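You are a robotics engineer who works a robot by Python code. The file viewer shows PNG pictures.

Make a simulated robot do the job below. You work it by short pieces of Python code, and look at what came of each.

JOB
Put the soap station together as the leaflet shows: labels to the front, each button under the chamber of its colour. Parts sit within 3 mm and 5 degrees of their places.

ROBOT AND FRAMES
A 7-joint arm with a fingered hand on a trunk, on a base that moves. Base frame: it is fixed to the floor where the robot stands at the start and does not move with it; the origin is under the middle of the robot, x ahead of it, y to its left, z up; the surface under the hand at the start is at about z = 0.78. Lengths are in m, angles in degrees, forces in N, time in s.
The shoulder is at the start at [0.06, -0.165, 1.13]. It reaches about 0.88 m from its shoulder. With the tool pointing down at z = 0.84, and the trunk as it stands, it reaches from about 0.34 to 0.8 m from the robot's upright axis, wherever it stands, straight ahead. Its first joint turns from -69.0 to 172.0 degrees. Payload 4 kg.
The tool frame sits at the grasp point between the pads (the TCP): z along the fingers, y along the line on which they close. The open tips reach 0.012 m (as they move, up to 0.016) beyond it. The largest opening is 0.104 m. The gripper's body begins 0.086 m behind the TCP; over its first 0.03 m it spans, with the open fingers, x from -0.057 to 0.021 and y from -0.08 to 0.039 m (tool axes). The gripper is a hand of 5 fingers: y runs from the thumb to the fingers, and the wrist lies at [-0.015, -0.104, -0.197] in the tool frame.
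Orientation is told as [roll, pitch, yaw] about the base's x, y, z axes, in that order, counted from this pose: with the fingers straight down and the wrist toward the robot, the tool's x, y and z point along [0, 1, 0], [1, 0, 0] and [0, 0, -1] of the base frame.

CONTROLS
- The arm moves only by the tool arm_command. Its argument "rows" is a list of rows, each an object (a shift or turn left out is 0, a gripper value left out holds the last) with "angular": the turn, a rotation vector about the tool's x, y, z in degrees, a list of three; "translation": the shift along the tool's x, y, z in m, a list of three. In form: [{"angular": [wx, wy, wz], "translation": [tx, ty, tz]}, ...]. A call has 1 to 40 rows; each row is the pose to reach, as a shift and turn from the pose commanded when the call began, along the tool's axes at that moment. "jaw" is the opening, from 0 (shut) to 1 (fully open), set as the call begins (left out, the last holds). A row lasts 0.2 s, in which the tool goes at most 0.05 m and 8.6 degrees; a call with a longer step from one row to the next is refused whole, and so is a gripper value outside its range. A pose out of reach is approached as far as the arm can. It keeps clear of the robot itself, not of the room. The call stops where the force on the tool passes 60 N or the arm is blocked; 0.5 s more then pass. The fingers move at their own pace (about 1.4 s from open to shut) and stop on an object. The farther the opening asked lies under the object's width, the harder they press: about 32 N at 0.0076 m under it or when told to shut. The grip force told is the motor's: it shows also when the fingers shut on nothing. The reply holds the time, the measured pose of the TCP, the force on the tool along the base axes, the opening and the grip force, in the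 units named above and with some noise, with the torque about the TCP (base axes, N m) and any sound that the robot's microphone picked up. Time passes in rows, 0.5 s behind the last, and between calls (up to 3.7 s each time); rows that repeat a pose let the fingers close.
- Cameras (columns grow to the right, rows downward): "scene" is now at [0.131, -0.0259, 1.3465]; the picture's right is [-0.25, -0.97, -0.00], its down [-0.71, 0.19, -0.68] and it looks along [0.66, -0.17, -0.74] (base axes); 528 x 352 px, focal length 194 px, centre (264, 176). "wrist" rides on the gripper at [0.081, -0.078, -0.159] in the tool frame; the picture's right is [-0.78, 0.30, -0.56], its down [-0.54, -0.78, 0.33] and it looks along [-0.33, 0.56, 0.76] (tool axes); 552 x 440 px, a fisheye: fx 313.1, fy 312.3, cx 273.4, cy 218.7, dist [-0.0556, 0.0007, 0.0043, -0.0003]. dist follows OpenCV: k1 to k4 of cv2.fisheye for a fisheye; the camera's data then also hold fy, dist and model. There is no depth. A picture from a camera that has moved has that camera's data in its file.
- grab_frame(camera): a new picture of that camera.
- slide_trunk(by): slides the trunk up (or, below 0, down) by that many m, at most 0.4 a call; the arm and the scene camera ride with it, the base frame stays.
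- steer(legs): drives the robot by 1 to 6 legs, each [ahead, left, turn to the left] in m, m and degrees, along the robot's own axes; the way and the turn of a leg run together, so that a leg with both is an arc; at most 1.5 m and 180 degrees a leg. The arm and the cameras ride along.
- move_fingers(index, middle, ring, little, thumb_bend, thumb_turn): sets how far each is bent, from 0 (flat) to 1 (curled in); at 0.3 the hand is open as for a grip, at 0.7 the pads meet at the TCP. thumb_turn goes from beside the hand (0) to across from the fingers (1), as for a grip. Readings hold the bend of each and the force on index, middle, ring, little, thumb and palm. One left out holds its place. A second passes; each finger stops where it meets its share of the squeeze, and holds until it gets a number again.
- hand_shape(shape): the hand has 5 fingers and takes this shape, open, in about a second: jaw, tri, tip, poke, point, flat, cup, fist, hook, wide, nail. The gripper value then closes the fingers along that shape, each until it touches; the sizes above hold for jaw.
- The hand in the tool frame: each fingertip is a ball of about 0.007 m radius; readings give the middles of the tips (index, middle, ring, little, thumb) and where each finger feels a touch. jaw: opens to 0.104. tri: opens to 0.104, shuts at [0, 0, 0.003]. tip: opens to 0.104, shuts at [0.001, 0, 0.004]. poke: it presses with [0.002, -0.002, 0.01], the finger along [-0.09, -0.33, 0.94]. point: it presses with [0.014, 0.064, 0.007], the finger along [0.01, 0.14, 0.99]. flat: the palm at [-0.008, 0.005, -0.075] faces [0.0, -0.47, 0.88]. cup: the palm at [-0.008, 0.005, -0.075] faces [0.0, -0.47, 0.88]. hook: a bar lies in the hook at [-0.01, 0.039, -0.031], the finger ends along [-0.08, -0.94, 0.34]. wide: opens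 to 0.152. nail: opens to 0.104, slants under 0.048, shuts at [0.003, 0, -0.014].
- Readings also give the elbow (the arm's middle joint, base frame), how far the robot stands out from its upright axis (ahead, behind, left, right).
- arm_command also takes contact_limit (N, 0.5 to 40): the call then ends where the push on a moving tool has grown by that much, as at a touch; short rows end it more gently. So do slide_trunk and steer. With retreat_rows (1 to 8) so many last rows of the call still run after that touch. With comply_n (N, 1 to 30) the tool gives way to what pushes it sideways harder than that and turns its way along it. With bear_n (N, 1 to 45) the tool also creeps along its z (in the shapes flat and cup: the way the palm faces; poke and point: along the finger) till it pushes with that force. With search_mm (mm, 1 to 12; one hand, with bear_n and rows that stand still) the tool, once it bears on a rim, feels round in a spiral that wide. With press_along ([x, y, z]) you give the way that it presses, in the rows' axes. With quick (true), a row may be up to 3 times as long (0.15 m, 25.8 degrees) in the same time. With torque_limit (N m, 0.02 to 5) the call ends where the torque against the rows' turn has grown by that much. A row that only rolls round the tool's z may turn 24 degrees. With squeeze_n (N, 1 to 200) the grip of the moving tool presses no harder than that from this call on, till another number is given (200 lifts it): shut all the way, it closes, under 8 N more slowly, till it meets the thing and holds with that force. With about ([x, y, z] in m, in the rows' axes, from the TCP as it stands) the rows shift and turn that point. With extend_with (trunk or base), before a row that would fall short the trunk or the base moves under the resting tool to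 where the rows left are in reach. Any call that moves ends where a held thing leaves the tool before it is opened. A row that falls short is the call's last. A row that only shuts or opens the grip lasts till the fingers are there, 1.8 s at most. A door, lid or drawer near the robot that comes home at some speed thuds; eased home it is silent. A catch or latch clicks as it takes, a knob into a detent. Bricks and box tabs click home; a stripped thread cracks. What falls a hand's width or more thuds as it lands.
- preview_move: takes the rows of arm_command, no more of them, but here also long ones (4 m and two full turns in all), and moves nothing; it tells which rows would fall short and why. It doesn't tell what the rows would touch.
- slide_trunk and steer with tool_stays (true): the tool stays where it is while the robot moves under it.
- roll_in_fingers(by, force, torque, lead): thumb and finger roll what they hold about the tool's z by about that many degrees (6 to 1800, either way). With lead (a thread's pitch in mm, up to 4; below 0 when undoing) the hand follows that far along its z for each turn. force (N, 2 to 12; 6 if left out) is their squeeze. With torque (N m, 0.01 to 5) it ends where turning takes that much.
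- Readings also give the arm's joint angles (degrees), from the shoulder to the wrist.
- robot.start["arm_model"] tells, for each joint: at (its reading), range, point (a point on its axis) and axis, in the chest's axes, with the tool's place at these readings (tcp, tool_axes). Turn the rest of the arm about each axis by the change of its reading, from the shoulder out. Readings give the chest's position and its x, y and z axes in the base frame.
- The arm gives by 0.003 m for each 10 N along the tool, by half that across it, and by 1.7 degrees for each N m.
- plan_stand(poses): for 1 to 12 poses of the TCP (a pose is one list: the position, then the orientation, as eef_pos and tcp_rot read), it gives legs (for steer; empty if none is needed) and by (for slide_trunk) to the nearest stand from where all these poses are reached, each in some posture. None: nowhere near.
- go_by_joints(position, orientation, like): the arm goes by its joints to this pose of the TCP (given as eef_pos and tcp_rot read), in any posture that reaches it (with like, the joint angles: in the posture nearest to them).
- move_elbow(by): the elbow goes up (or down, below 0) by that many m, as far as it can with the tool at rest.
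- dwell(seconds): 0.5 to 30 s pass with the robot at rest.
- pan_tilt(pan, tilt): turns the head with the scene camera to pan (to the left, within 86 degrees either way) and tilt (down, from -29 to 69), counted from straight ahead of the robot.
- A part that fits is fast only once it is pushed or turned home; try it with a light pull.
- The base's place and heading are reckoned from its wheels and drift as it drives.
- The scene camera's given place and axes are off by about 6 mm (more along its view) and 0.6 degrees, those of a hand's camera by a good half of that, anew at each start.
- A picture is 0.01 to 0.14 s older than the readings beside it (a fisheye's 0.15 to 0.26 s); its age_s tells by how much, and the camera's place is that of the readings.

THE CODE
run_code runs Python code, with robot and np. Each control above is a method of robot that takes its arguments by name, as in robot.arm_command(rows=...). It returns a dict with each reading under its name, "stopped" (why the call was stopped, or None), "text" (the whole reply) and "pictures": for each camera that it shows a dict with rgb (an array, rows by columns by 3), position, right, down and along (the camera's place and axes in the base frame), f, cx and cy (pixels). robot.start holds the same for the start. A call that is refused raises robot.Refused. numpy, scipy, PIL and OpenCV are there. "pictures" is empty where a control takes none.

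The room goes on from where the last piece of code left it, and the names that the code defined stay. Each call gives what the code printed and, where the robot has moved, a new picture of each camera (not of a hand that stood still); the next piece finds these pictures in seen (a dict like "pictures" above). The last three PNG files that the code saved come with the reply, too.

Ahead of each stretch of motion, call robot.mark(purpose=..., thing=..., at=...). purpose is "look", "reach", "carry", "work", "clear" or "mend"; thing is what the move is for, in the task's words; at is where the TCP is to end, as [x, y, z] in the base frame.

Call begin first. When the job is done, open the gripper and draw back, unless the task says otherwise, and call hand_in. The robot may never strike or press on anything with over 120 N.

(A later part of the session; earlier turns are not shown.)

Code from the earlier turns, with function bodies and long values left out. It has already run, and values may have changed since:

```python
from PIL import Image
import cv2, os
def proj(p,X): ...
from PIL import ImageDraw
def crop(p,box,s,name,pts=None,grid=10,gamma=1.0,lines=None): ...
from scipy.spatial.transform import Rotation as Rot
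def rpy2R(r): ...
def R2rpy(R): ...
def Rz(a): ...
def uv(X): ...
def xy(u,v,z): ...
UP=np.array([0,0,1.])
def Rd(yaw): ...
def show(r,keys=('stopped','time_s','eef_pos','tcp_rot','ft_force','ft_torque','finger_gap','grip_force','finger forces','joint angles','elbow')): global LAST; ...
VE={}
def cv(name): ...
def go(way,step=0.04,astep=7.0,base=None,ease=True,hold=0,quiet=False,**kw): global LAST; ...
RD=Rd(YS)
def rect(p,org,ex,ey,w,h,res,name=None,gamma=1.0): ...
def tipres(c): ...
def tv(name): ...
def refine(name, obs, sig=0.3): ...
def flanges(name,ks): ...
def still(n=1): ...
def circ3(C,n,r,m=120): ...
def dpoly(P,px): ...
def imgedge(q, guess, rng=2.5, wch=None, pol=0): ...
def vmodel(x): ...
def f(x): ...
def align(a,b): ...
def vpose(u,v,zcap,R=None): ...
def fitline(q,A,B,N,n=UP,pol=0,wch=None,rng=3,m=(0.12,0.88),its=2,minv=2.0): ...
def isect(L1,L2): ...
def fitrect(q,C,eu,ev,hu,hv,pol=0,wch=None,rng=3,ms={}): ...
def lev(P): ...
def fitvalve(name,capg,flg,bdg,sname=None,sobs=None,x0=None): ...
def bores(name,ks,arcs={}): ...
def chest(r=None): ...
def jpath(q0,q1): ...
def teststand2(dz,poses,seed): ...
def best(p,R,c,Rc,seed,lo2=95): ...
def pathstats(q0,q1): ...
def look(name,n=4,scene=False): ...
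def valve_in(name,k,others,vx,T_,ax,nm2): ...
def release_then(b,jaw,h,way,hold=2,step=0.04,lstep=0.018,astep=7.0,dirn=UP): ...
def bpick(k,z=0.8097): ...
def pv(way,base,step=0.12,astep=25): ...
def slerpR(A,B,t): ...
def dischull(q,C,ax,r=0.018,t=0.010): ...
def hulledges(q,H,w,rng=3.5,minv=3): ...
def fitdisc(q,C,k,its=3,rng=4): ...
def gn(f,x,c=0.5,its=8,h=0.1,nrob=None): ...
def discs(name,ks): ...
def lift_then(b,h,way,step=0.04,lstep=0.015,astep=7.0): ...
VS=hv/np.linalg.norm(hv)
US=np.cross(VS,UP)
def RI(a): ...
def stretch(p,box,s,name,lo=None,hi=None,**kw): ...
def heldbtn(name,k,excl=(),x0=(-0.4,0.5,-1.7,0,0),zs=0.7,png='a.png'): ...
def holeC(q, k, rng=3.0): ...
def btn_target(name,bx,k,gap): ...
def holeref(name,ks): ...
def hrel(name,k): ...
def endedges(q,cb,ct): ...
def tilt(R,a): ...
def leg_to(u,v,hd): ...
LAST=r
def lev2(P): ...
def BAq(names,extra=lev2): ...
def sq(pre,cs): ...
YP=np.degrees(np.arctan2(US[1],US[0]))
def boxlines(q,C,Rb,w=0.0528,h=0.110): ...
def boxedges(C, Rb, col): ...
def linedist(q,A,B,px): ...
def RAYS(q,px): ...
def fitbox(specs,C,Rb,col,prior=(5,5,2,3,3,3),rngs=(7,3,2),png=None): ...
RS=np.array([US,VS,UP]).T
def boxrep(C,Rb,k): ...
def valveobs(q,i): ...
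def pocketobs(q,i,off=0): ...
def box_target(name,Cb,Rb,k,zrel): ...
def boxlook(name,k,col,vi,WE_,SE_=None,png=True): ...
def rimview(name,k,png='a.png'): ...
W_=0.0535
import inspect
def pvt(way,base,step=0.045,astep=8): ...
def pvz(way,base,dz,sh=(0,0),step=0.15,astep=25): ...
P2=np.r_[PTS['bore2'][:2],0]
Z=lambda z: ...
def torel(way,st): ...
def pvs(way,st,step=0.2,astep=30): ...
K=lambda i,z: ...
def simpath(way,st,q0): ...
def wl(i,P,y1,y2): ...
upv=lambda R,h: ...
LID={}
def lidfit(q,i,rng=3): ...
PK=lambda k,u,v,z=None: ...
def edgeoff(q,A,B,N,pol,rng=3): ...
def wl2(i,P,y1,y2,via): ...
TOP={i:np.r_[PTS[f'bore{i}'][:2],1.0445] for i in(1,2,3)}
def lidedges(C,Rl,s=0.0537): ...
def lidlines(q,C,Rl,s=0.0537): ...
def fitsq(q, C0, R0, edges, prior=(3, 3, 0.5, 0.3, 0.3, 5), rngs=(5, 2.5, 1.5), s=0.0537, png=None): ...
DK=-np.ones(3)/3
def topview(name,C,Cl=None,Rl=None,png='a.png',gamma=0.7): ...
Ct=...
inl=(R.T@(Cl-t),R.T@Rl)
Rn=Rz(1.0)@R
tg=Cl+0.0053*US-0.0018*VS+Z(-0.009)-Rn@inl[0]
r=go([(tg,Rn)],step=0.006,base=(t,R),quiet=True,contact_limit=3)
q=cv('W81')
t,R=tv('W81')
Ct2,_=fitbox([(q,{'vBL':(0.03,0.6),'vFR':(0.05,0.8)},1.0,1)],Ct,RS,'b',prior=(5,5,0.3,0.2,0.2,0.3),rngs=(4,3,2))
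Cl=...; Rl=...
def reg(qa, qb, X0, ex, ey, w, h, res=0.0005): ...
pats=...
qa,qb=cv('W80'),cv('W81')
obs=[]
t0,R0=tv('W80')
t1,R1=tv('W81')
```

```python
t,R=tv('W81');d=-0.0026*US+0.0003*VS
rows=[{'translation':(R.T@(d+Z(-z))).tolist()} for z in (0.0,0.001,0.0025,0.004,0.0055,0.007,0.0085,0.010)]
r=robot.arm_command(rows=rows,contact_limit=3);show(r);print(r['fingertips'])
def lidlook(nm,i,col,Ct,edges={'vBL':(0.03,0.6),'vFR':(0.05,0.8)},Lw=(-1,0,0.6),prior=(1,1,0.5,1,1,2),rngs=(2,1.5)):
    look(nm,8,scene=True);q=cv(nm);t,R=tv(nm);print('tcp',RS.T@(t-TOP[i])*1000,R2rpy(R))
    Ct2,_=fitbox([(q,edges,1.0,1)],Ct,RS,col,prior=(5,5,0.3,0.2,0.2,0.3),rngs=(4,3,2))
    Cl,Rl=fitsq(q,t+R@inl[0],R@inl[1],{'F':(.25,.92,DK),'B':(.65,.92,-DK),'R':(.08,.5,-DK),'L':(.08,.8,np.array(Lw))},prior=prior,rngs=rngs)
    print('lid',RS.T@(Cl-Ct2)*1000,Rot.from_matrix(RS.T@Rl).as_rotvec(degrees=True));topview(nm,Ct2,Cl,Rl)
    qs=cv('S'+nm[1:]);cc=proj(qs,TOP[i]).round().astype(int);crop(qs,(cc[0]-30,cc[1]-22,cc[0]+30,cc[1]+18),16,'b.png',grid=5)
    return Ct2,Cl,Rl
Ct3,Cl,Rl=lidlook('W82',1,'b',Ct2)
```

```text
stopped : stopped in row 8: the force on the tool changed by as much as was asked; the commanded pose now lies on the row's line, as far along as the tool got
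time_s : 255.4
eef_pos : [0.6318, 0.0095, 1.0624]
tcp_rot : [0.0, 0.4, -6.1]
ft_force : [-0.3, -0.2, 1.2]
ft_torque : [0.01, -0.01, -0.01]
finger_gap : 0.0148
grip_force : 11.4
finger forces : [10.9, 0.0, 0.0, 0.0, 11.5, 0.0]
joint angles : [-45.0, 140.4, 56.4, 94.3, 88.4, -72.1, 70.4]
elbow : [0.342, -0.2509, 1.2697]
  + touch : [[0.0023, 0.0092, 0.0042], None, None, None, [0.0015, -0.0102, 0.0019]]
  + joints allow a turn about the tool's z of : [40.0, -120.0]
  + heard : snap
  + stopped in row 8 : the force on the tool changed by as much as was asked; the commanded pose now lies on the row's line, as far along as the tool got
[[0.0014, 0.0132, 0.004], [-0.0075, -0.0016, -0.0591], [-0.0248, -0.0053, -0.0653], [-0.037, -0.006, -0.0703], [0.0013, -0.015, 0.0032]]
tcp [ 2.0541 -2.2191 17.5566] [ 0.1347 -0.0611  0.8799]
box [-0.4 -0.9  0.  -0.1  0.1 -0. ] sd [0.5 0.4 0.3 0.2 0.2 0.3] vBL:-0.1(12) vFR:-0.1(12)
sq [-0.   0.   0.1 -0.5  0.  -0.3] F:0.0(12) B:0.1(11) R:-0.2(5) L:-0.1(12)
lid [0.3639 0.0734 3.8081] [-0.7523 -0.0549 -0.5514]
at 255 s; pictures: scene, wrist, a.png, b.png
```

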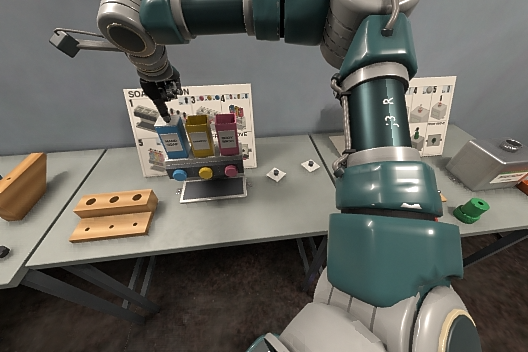

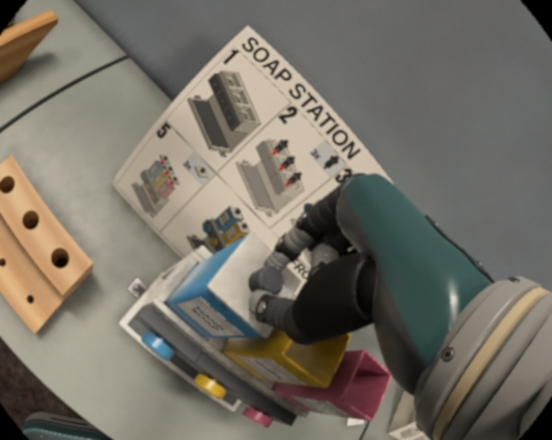

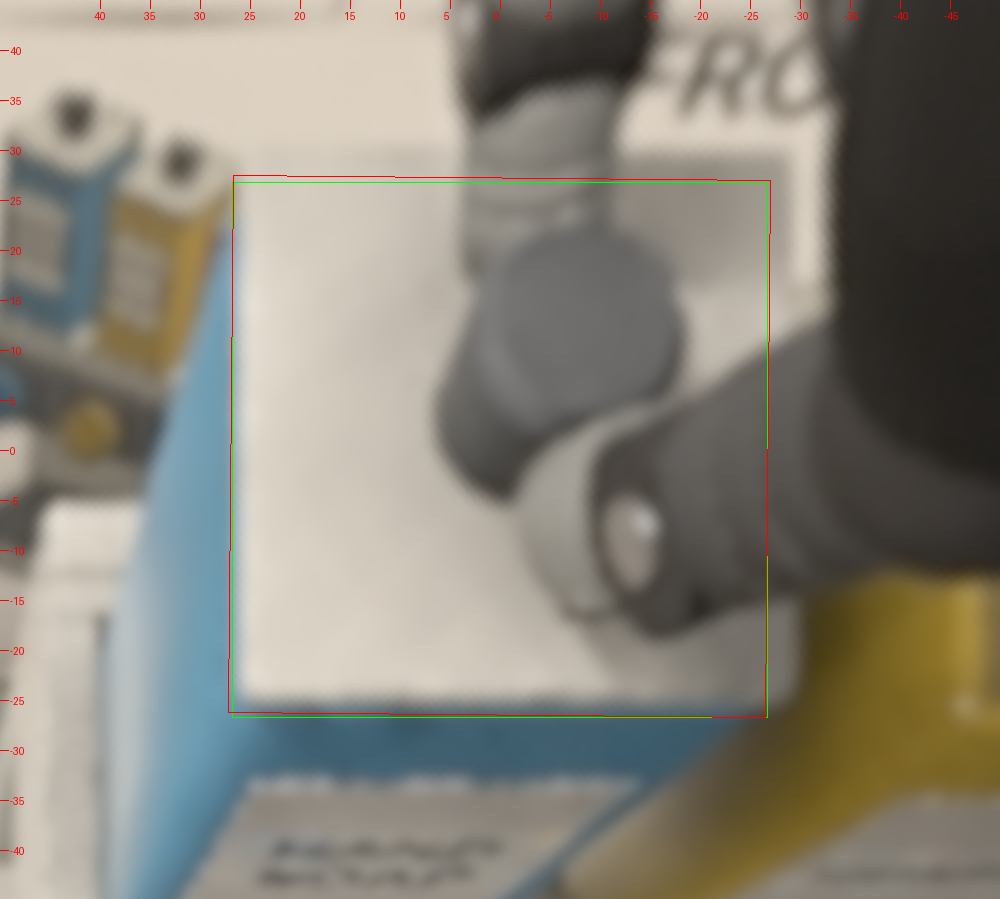

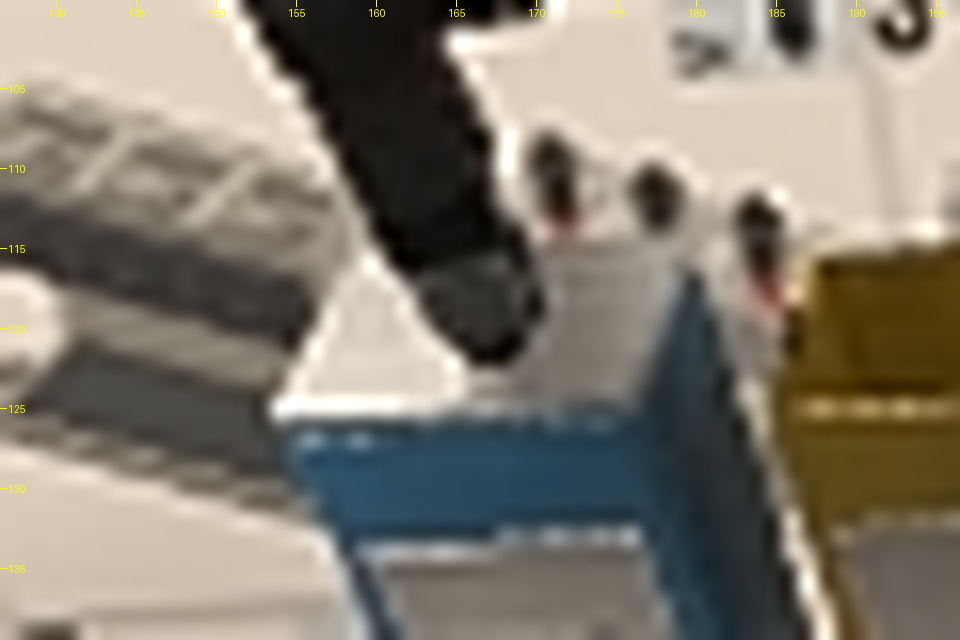

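```python
t,R=tv('W82');b=(t,R)
L2=LID[2][0];Rg=Rd(37)
way=[(xy(-0.01,-0.12,1.095),Rd(15)),(xy(0.01,-0.225,1.06),Rd(30)),(np.r_[L2[:2],0.9],Rg),(np.r_[L2[:2],0.829],Rg)]
rows=release_then(b,0.4,0.03,way,hold=2,lstep=0.015);txt=robot.preview_move(rows=rows)['text'];print(len(rows),txt[:200])
print(pvt([(t+Z(0.03),R)]+way+[(np.r_[L2[:2],0.802],Rg),(xy(0.01,-0.225,1.06),Rd(30)),(P2+Z(1.08),Rd(-6.5)),(P2+Z(1.06),Rd(-6.5))],b,0.08,15))
if txt.startswith('every'):
    robot.mark(purpose='clear',thing='first lid',at=(t+Z(0.03)).round(3).tolist())
    r=robot.arm_command(rows=rows[:5],jaw=0.4);show(r,('stopped','eef_pos','ft_force','finger_gap'))
    look('W83',6,scene=True)
    if not r['stopped']:
        robot.mark(purpose='reach',thing='second lid',at=np.r_[L2[:2],0.802].round(3).tolist())
        r=go(way,0.042,base=(t+Z(0.03),R));print(r['fingertips'])
        look('W84',8,scene=True);q=cv('W84');t,R=tv('W84')
        Cl,Rl=fitsq(q,L2,Rz(23.3),{'L':(.08,.92,DK),'F':(.25,.92,DK),'B':(.06,.7,DK)},prior=(5,5,0.5,0.2,0.2,3),rngs=(7,3,1.5),png=((160,200,340,380),5,'a.png'))
        print('in tool',R.T@(Cl-t)*1000,Rot.from_matrix(Rl).as_euler('xyz',degrees=True),R2rpy(R))
        qs=cv('S84');cc=proj(qs,TOP[2]).round().astype(int);crop(qs,(cc[0]-55,cc[1]-30,cc[0]+50,cc[1]+50),10,'b.png')
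    crop(cv('W83'),(150,200,350,390),5,'c.png')
```

```text
20 every row is in reach
fingertips at the last pose, as now bent (base frame): [[0.572, -0.27, 0.824], [0.564, -0.285, 0.888], [0.57, -0.301, 0.894], [0.575, -0.312, 0.899], [0.548, -0.284, 0.826]]
(14, 'every row is in reach')
stopped : None
eef_pos : [0.6333, 0.0096, 1.0911]
ft_force : [0.1, -0.8, 0.0]
finger_gap : 0.0429
  + joints allow a turn about the tool's z of : [30.0, -110.0]
stopped : None
time_s : 261.2
eef_pos : [0.5614, -0.278, 0.8281]
tcp_rot : [-0.2, 0.4, 29.9]
ft_force : [0.5, 0.8, -0.3]
ft_torque : [-0.01, -0.03, 0.02]
finger_gap : 0.0429
grip_force : 0.0
finger forces : [0.0, 0.0, 0.0, 0.1, 0.1, 0.0]
joint angles : [-40.6, 82.7, 36.1, 101.6, 89.5, -50.3, -10.6]
elbow : [0.1734, -0.4376, 1.051]
  + joints allow a turn about the tool's z of : [200.0, -150.0]
[[-0.0004, 0.028, 0.0041], [-0.0091, -0.0039, -0.0474], [-0.0262, -0.0075, -0.0551], [-0.0372, -0.0079, -0.0611], [0.0, -0.029, 0.0032]]
sq [-2.   1.1  0.3  0.  -0.1 -0.3] L:-0.0(12) F:-0.2(12) B:-0.2(12)
in tool [ 2.7001 -2.5804 38.8106] [ 0.0021 -0.0645 22.9827] [-0.0207  0.0577 36.6928]
at 261 s; pictures: scene, wrist, a.png, b.png, c.png
```

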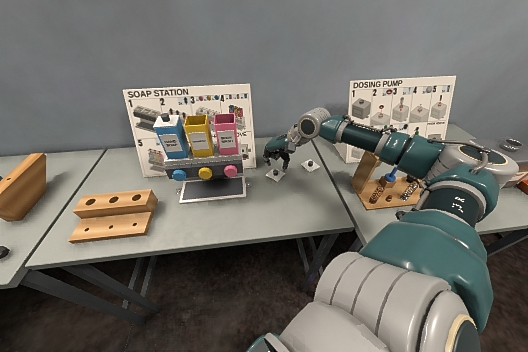

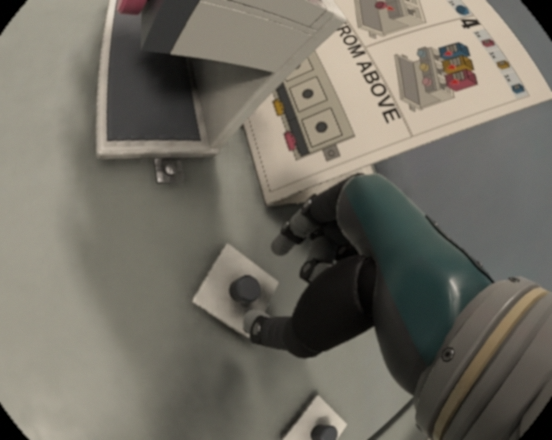

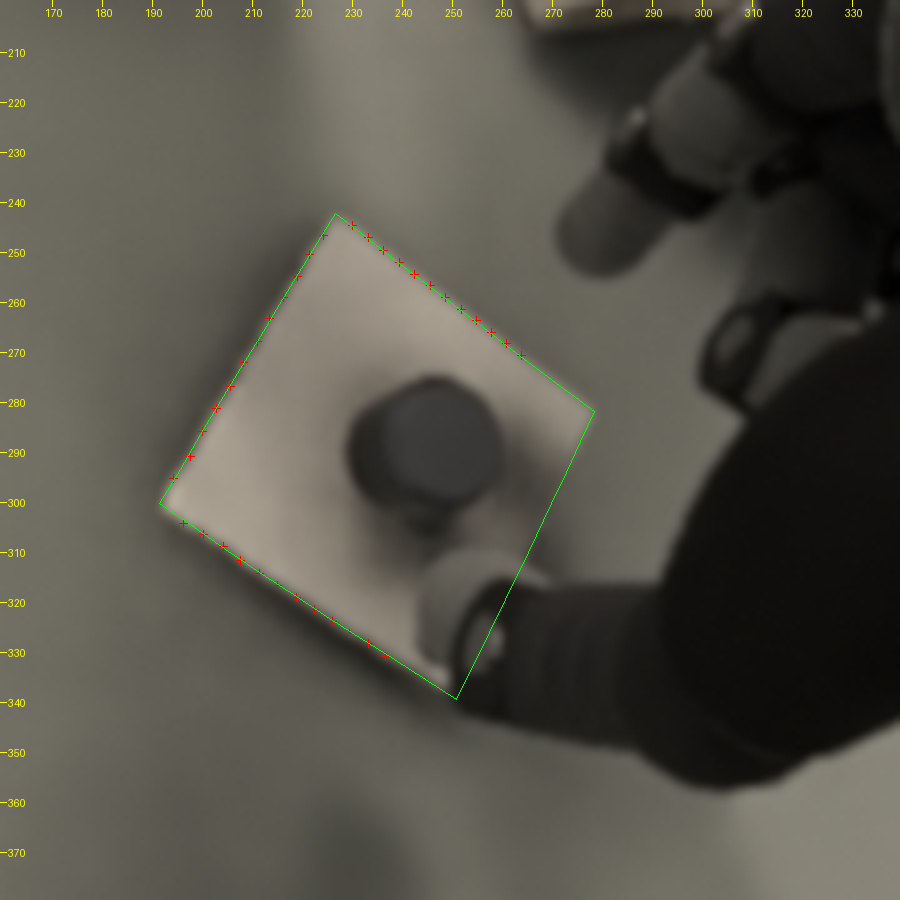

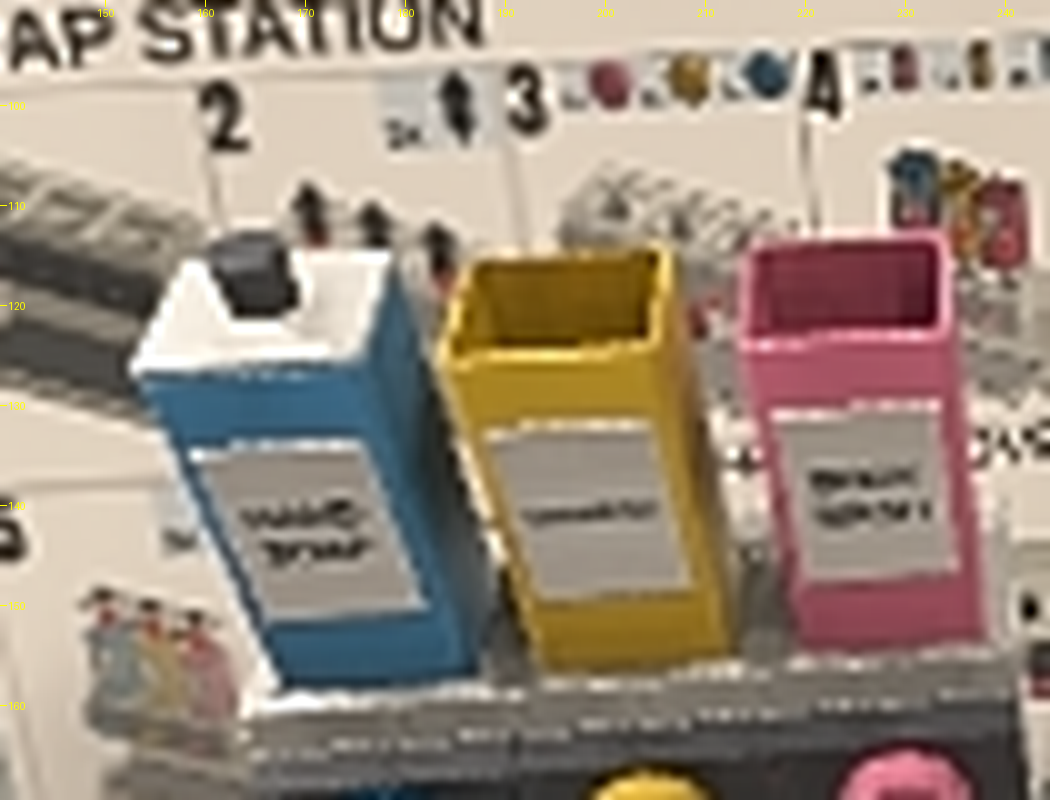

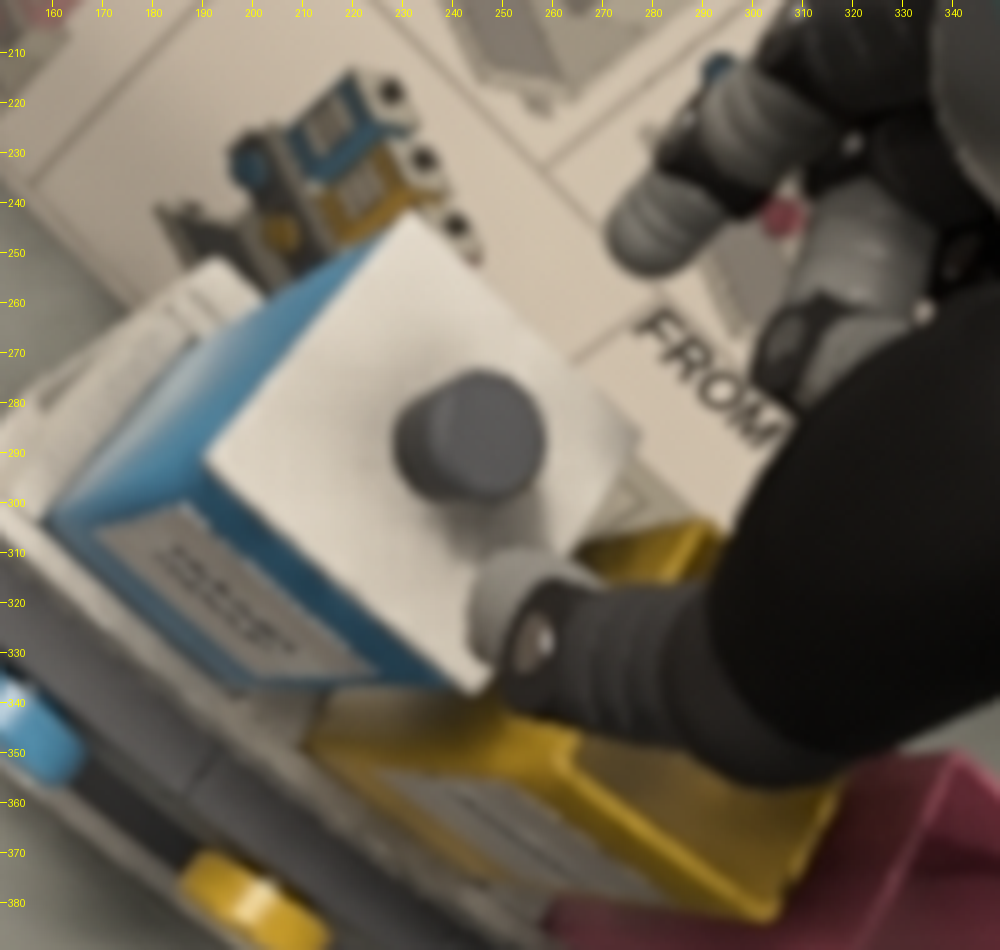

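```python
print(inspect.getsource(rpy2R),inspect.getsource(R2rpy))
R0=np.array([[0,1,0],[1,0,0],[0,0,-1.]]);print(R2rpy(tv('W84')[1]),R2rpy(tv('W82')[1]),R2rpy(rpy2R(LAST['tcp_rot'])),R2rpy(RD))
assert abs(R2rpy(tv('W84')[1])[2]-29.9)<1
def picklid(nm,nm2,Cl,Rl,yaw):
    t,R=tv(nm);Rg=Rd(yaw);tg=Cl+Z(0.0136)-Rg@np.array([0.0012,0,0]);rv=Rot.from_matrix(R.T@Rg).as_rotvec(degrees=True)
    rows=[{'translation':(R.T@((tg-t)*[g,g,f])).tolist(),'angular':(rv*g).tolist()} for f,g in ((0.15,.4),(0.4,.8),(0.65,1),(0.85,1),(1,1))]
    r=robot.arm_command(rows=rows,contact_limit=3);show(r,('stopped','eef_pos','ft_force','finger forces'))
    if not r['stopped']:
        r=robot.arm_command(rows=still(3),jaw=0,squeeze_n=12);show(r);print(r['fingertips'])
    look(nm2,8,scene=True);q=cv(nm2);t,R=tv(nm2)
    Cl,Rl=fitsq(q,Cl,Rl,{'L':(.08,.92,DK),'F':(.2,.92,DK),'B':(.06,.35,DK)},png=((190,200,350,360),6,'a.png'))
    print('in tool',R.T@(Cl-t)*1000,Rot.from_matrix(Rl).as_euler('xyz',degrees=True),R2rpy(R));return Cl,Rl
Cl,Rl=picklid('W84','W85',Cl,Rl,36)
```

```text
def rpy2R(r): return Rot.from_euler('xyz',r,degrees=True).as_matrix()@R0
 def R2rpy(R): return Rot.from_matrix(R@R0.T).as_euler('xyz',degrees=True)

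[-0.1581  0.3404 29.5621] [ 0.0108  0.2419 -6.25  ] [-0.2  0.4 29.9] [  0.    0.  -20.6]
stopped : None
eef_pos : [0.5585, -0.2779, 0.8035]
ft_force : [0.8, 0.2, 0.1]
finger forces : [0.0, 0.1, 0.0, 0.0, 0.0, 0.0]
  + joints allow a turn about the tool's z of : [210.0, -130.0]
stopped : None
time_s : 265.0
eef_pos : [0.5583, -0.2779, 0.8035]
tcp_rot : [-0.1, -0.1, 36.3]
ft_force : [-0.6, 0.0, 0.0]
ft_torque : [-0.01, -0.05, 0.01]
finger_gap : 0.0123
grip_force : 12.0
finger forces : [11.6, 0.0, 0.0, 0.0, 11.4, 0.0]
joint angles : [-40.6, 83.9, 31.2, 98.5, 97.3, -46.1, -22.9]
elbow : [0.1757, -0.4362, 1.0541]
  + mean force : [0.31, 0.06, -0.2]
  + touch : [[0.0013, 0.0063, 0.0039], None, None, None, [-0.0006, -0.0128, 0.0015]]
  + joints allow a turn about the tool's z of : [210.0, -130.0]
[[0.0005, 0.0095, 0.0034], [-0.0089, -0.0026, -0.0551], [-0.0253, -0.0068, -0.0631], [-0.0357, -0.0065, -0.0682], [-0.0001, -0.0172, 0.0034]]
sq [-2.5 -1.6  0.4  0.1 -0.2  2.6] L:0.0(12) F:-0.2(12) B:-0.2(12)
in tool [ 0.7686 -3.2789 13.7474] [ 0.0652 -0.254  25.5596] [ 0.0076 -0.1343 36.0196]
at 265 s; pictures: scene, wrist, a.png
```

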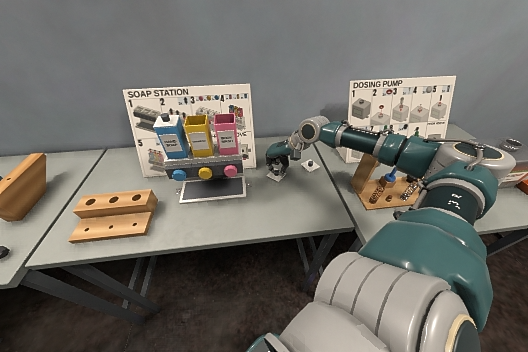

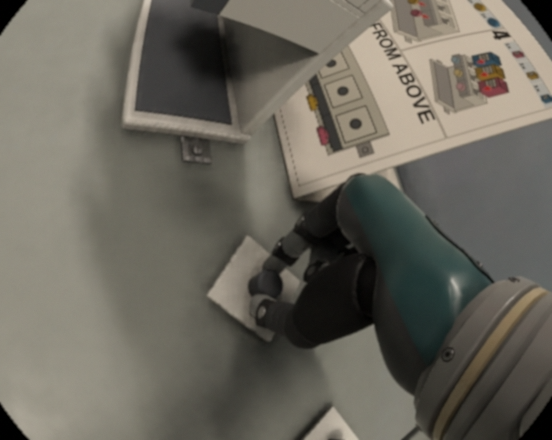

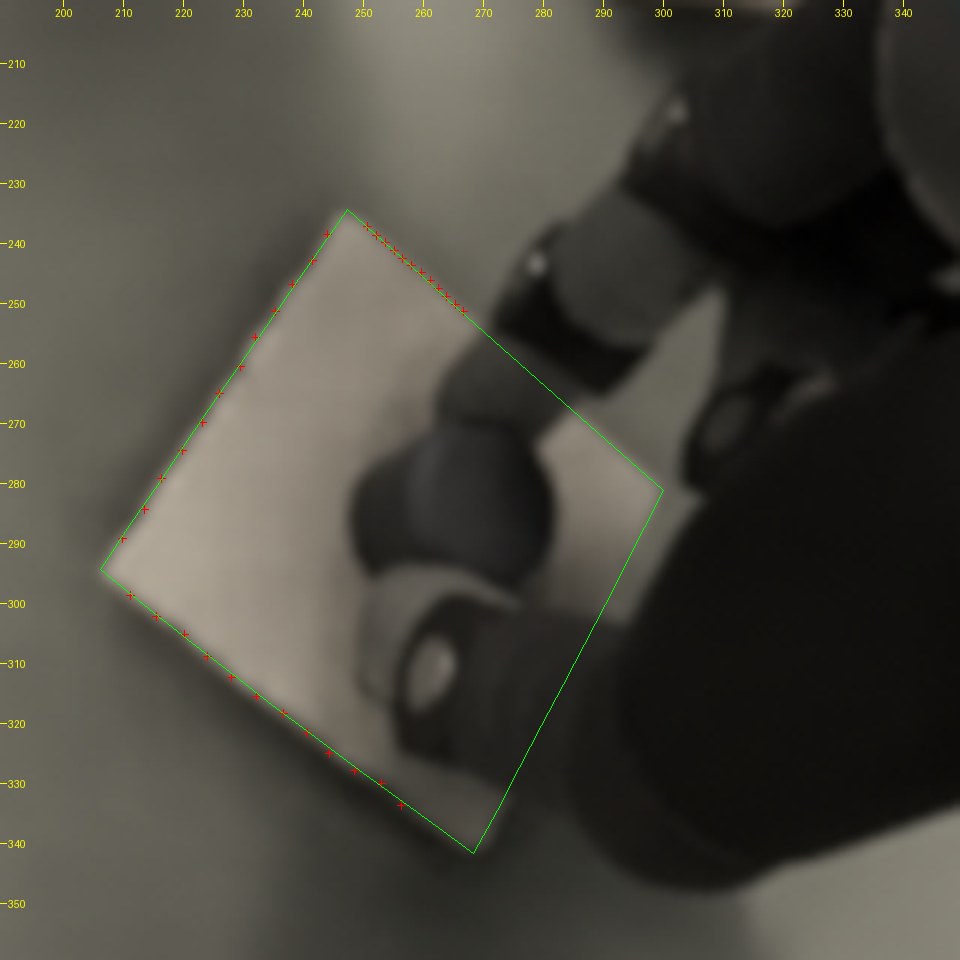

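```python
t,R=tv('W85');inl=(R.T@(Cl-t),R.T@Rl);yl=Rot.from_matrix(Rl).as_euler('xyz',degrees=True)
b=(t,R);Rt=Rd(R2rpy(R)[2]+YP-yl[2]);hv=np.r_[(TOP[2]-Rt@inl[0])[:2],1.0715]
way=[(xy(0.008,-0.215,1.03),slerpR(R,Rt,0.55)),(xy(-0.005,-0.165,1.093),slerpR(R,Rt,0.8)),(hv+[0,0,0.016]-0.025*VS,Rt),(hv,Rt)]
rows=lift_then(b,0.02,way,step=0.035,lstep=0.01);txt=robot.preview_move(rows=rows)['text'];print(len(rows),txt[:200])
if txt.startswith('every'):
    robot.mark(purpose='carry',thing='second lid onto the yellow chamber',at=np.r_[hv[:2],1.062].round(3).tolist())
    r=robot.arm_command(rows=rows);show(r);print(r['fingertips'])
    Ct,Cl,Rl=lidlook('W86',2,'y',TOP[2],Lw=(0,-0.3,1),rngs=(3,2,1.5))
    crop(cv('W86'),(150,200,330,370),6,'c.png',lines=boxlines(cv('W86'),Ct,RS,W_,0.099)+lidlines(cv('W86'),Cl,Rl))
```

```text
18 every row is in reach
fingertips at the last pose, as now bent (base frame): [[0.618, -0.056, 1.068], [0.603, -0.063, 1.127], [0.598, -0.078, 1.135], [0.595, -0.089, 1.14], [0.59, -0.052, 1.069]]
stopped : None
time_s : 269.0
eef_pos : [0.6074, -0.0555, 1.0723]
tcp_rot : [-0.2, -0.1, -9.4]
ft_force : [0.7, 0.5, -0.6]
ft_torque : [-0.01, 0.01, -0.01]
finger_gap : 0.0122
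grip_force : 11.8
finger forces : [12.1, 0.0, 0.1, 0.1, 12.3, 0.1]
joint angles : [-40.8, 129.6, 57.1, 102.1, 85.2, -77.9, 70.2]
elbow : [0.3114, -0.3121, 1.2533]
  + touch : [[0.0011, 0.0072, 0.0032], None, None, None, [0.0003, -0.0118, 0.0021]]
  + joints allow a turn about the tool's z of : [60.0, -140.0]
[[0.0012, 0.0108, 0.0041], [-0.0091, -0.0016, -0.0589], [-0.027, -0.0052, -0.0657], [-0.0374, -0.0047, -0.07], [0.0012, -0.0167, 0.0018]]
tcp [-0.313  -0.9458 26.0414] [-0.0899 -0.0823 -9.6287]
box [ 0.9  1.2 -0.  -0.   0.   0. ] sd [0.5 0.4 0.3 0.2 0.2 0.3] vBL:-0.1(9) vFR:-0.0(12)
sq [ 0.4 -1.  -0.1  1.6  1.2 -0.5] F:0.1(12) B:0.0(12) R:0.1(6) L:1.0(4)
lid [-4.1437 -3.029  12.1695] [ 1.5916  0.951  -0.211 ]
at 269 s; pictures: scene, wrist, a.png, b.png, c.png
```

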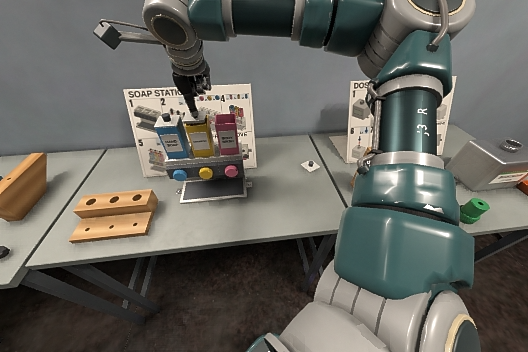

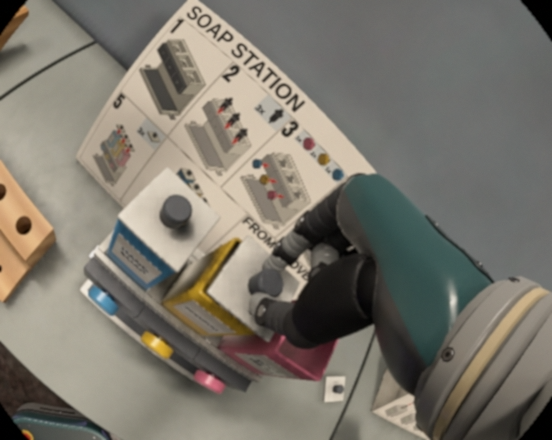

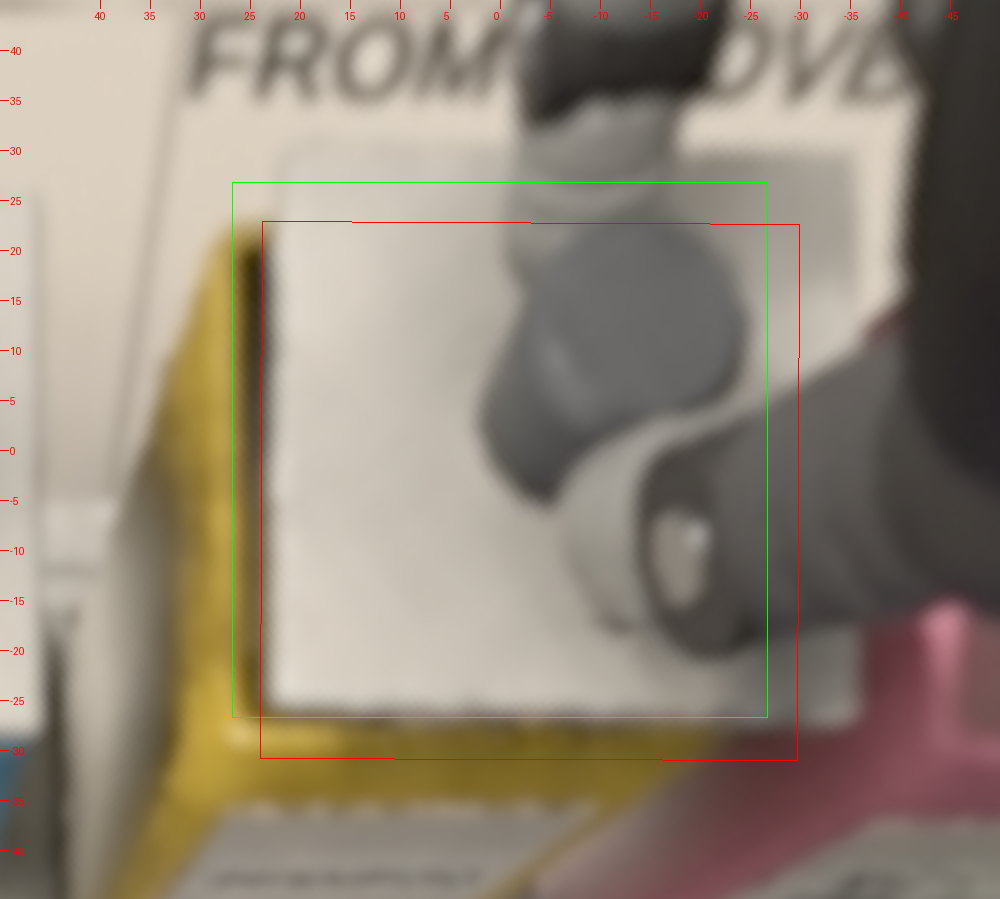

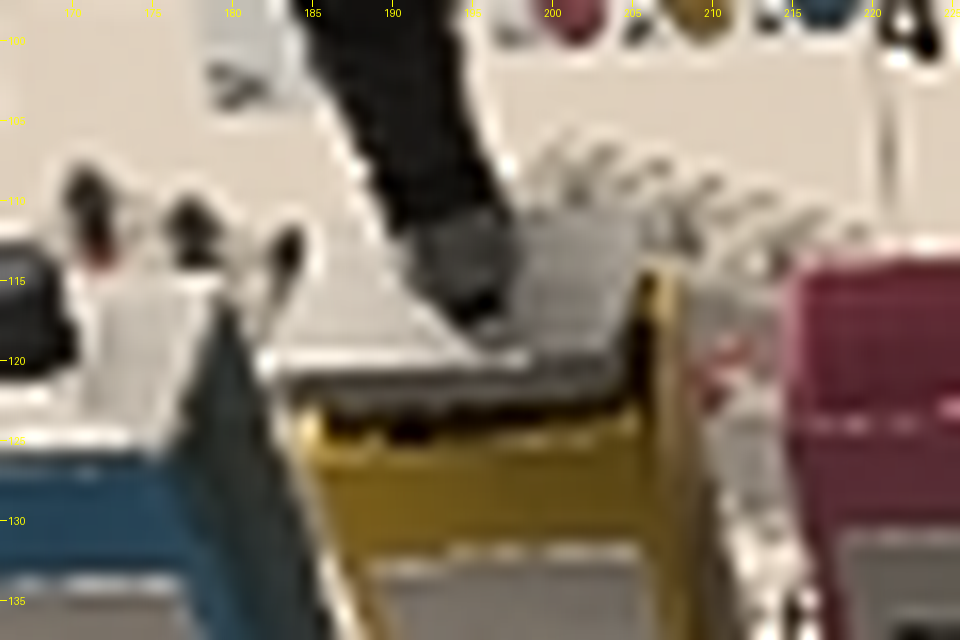

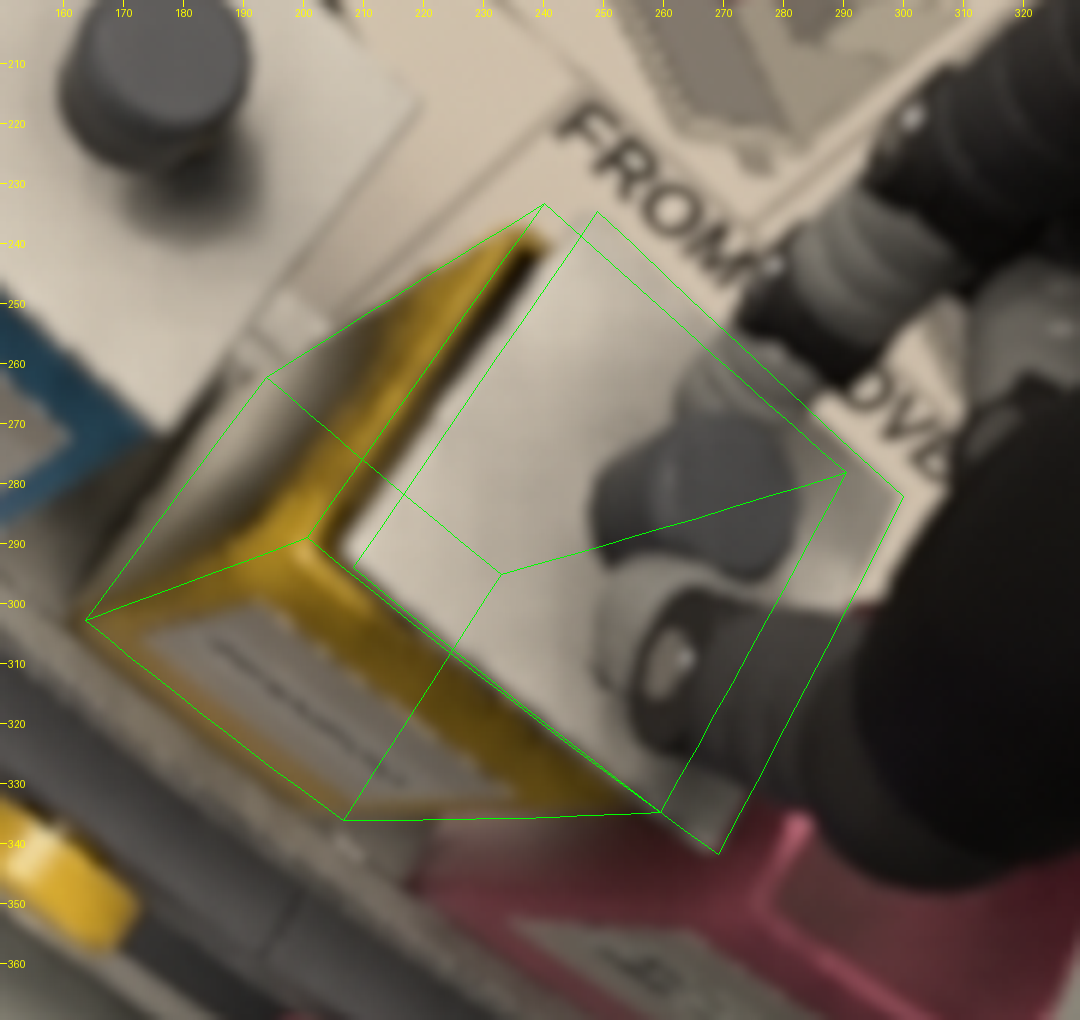

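```python
q=cv('W86');t,R=tv('W86')
C1=Ct+0.0732*VS-0.003*US+Z(0.0035)
topview('W86',C1,png='c.png')
Cs,Rs_=fitsq(q,C1,RS,{'F':(.1,.9,DK),'L':(.1,.9,np.array([-1,-0.0,0.3])),'B':(.1,.5,np.array([1,0,-1.])),'R':(.65,.95,DK)},prior=(4,4,6,0.5,0.5,2),rngs=(3,2,1.5),png=((100,150,240,300),7,'a.png'))
print(RS.T@(Cs-Ct)*1000)
Cl,Rl=fitsq(q,t+R@inl[0],R@inl[1],{'F':(.25,.92,DK),'B':(.65,.92,-DK),'R':(.08,.5,-DK),'L':(.25,.9,DK)},prior=(1,1,0.5,1,1,2),rngs=(2,1.5))
print('lid',RS.T@(Cl-Ct)*1000,Rot.from_matrix(RS.T@Rl).as_rotvec(degrees=True),R.T@(Cl-t)*1000)
qs=cv('S86');crop(qs,(150,100,240,135),11,'b.png',grid=5,lines=lidlines(qs,Cl,Rl)+boxlines(qs,Ct-0.0034*US+0.0017*VS,RS,W_,0.099)[:4]+lidlines(qs,C1,RS))
```

```text
sq [ 1.7 -0.1 -4.   0.   0.   0.1] F:0.0(12) L:0.1(12) R:0.1(12)
[-1.3008 73.1004 -0.4569]
sq [ 0.4  0.8  0.1 -0.7  0.8 -2.5] F:0.1(12) B:0.1(12) R:-0.3(6) L:-0.2(12)
lid [-4.1751 -1.2426 12.3502] [-0.6923  0.5654 -2.1881] [ 1.4747 -2.7137 13.685 ]
at 269 s; pictures: c.png, a.png, b.png
```

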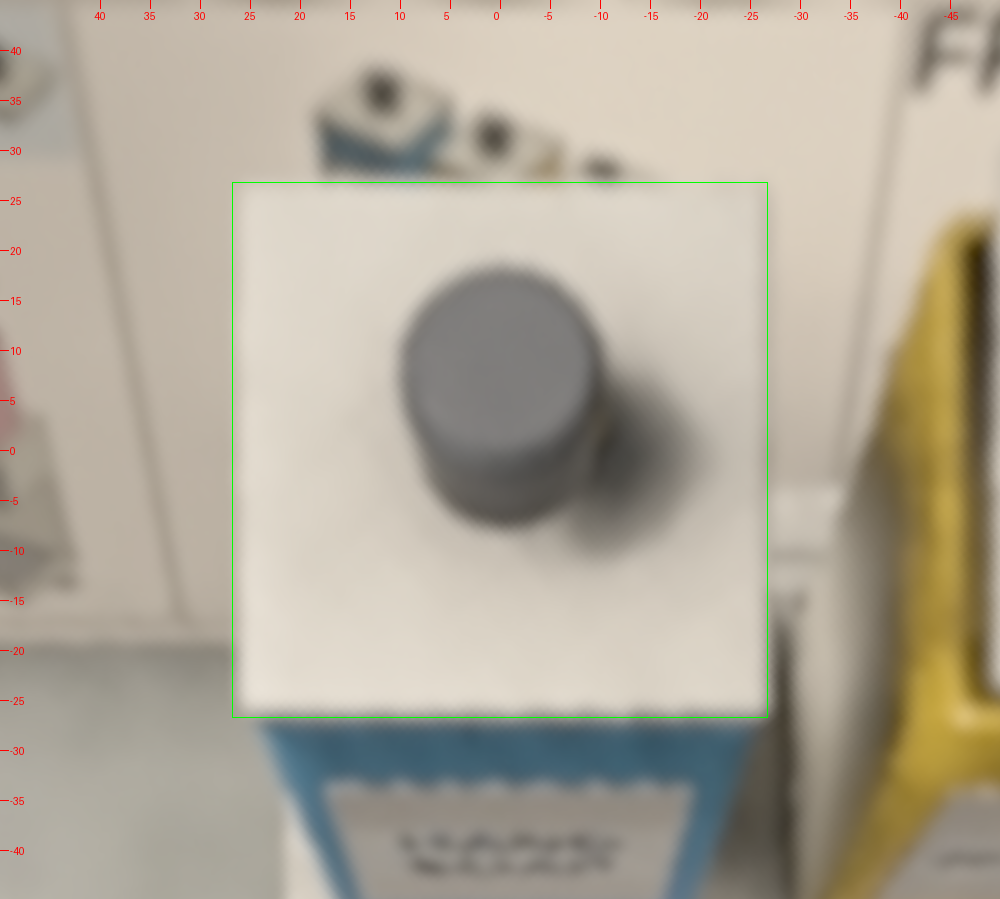

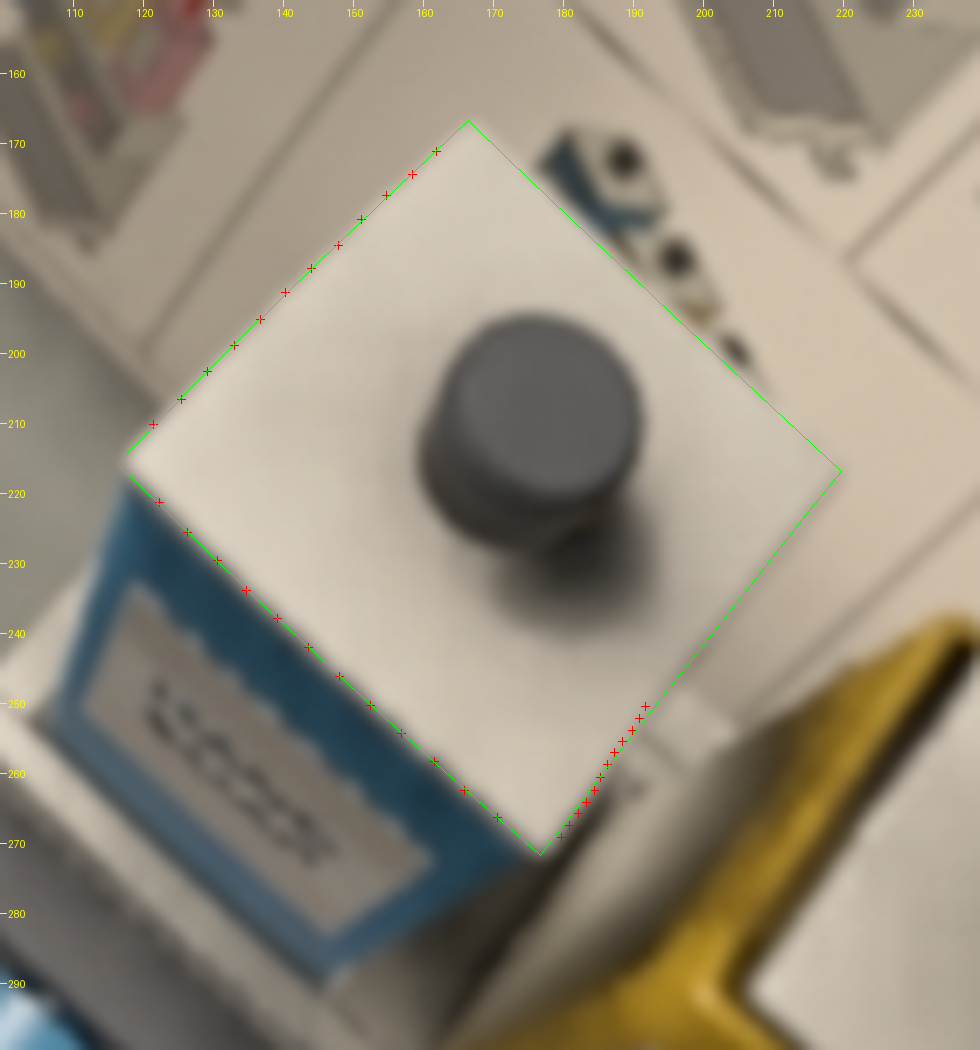

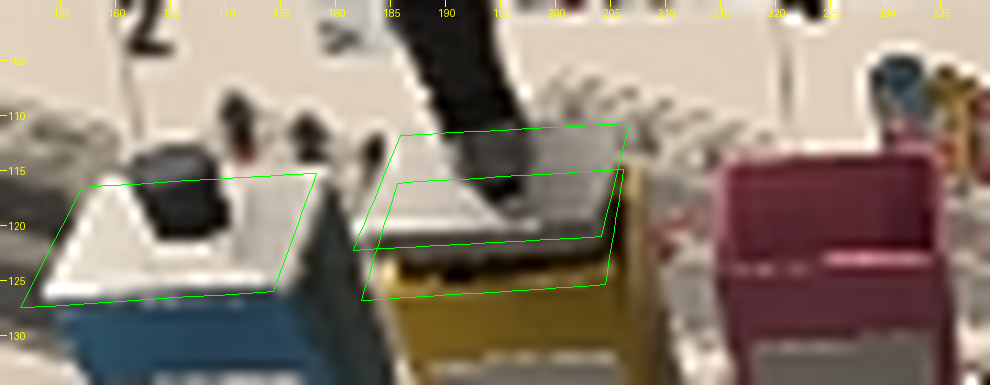

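```python
inl=(R.T@(Cl-t),R.T@Rl)
Rn=Rz(1.3)@R;tg=Cl+0.0022*US+0.0018*VS+Z(-0.0055)-Rn@inl[0]
r=go([(tg,Rn)],step=0.004,base=(t,R),quiet=True,contact_limit=3);print(r['eef_pos'],r['tcp_rot'],r['ft_force'])
Ct2,Cl,Rl=lidlook('W87',2,'y',Ct,Lw=DK,prior=(1,1,0.5,2,1,2))
q=cv('W87');Cs,Rs_=fitsq(q,C1,RS,{'F':(.1,.9,DK),'L':(.1,.9,np.array([-1,-0.0,0.3])),'R':(.65,.95,DK)},prior=(4,4,6,0.5,0.5,2),rngs=(4,2,1.5));print(RS.T@(Cs-Ct2)*1000)
```

```text
[0.6095, -0.0537, 1.0651] [-0.1, -0.1, -8.2] [-0.8, -0.5, -0.2]
tcp [ 2.2362  1.5063 21.6514] [ 0.0318 -0.1443 -8.205 ]
box [-0.4 -2.5  0.  -0.1  0.1 -0. ] sd [0.5 0.5 0.3 0.2 0.2 0.3] vBL:-0.0(8) vFR:-0.2(12)
sq [-0.  -0.4  0.   0.3  0.3  0.3] F:0.0(12) B:0.1(11) R:-0.0(5) L:-0.0(12)
lid [-1.2537  3.2546  7.9994] [-0.2435  0.7909 -0.4566]
sq [ 1.5 -2.7 -1.7  0.   0.   0.6] F:0.0(12) L:0.0(12) R:-0.0(12)
[-1.0971 72.9968  1.7708]
at 270 s; pictures: scene, wrist, a.png, b.png
```

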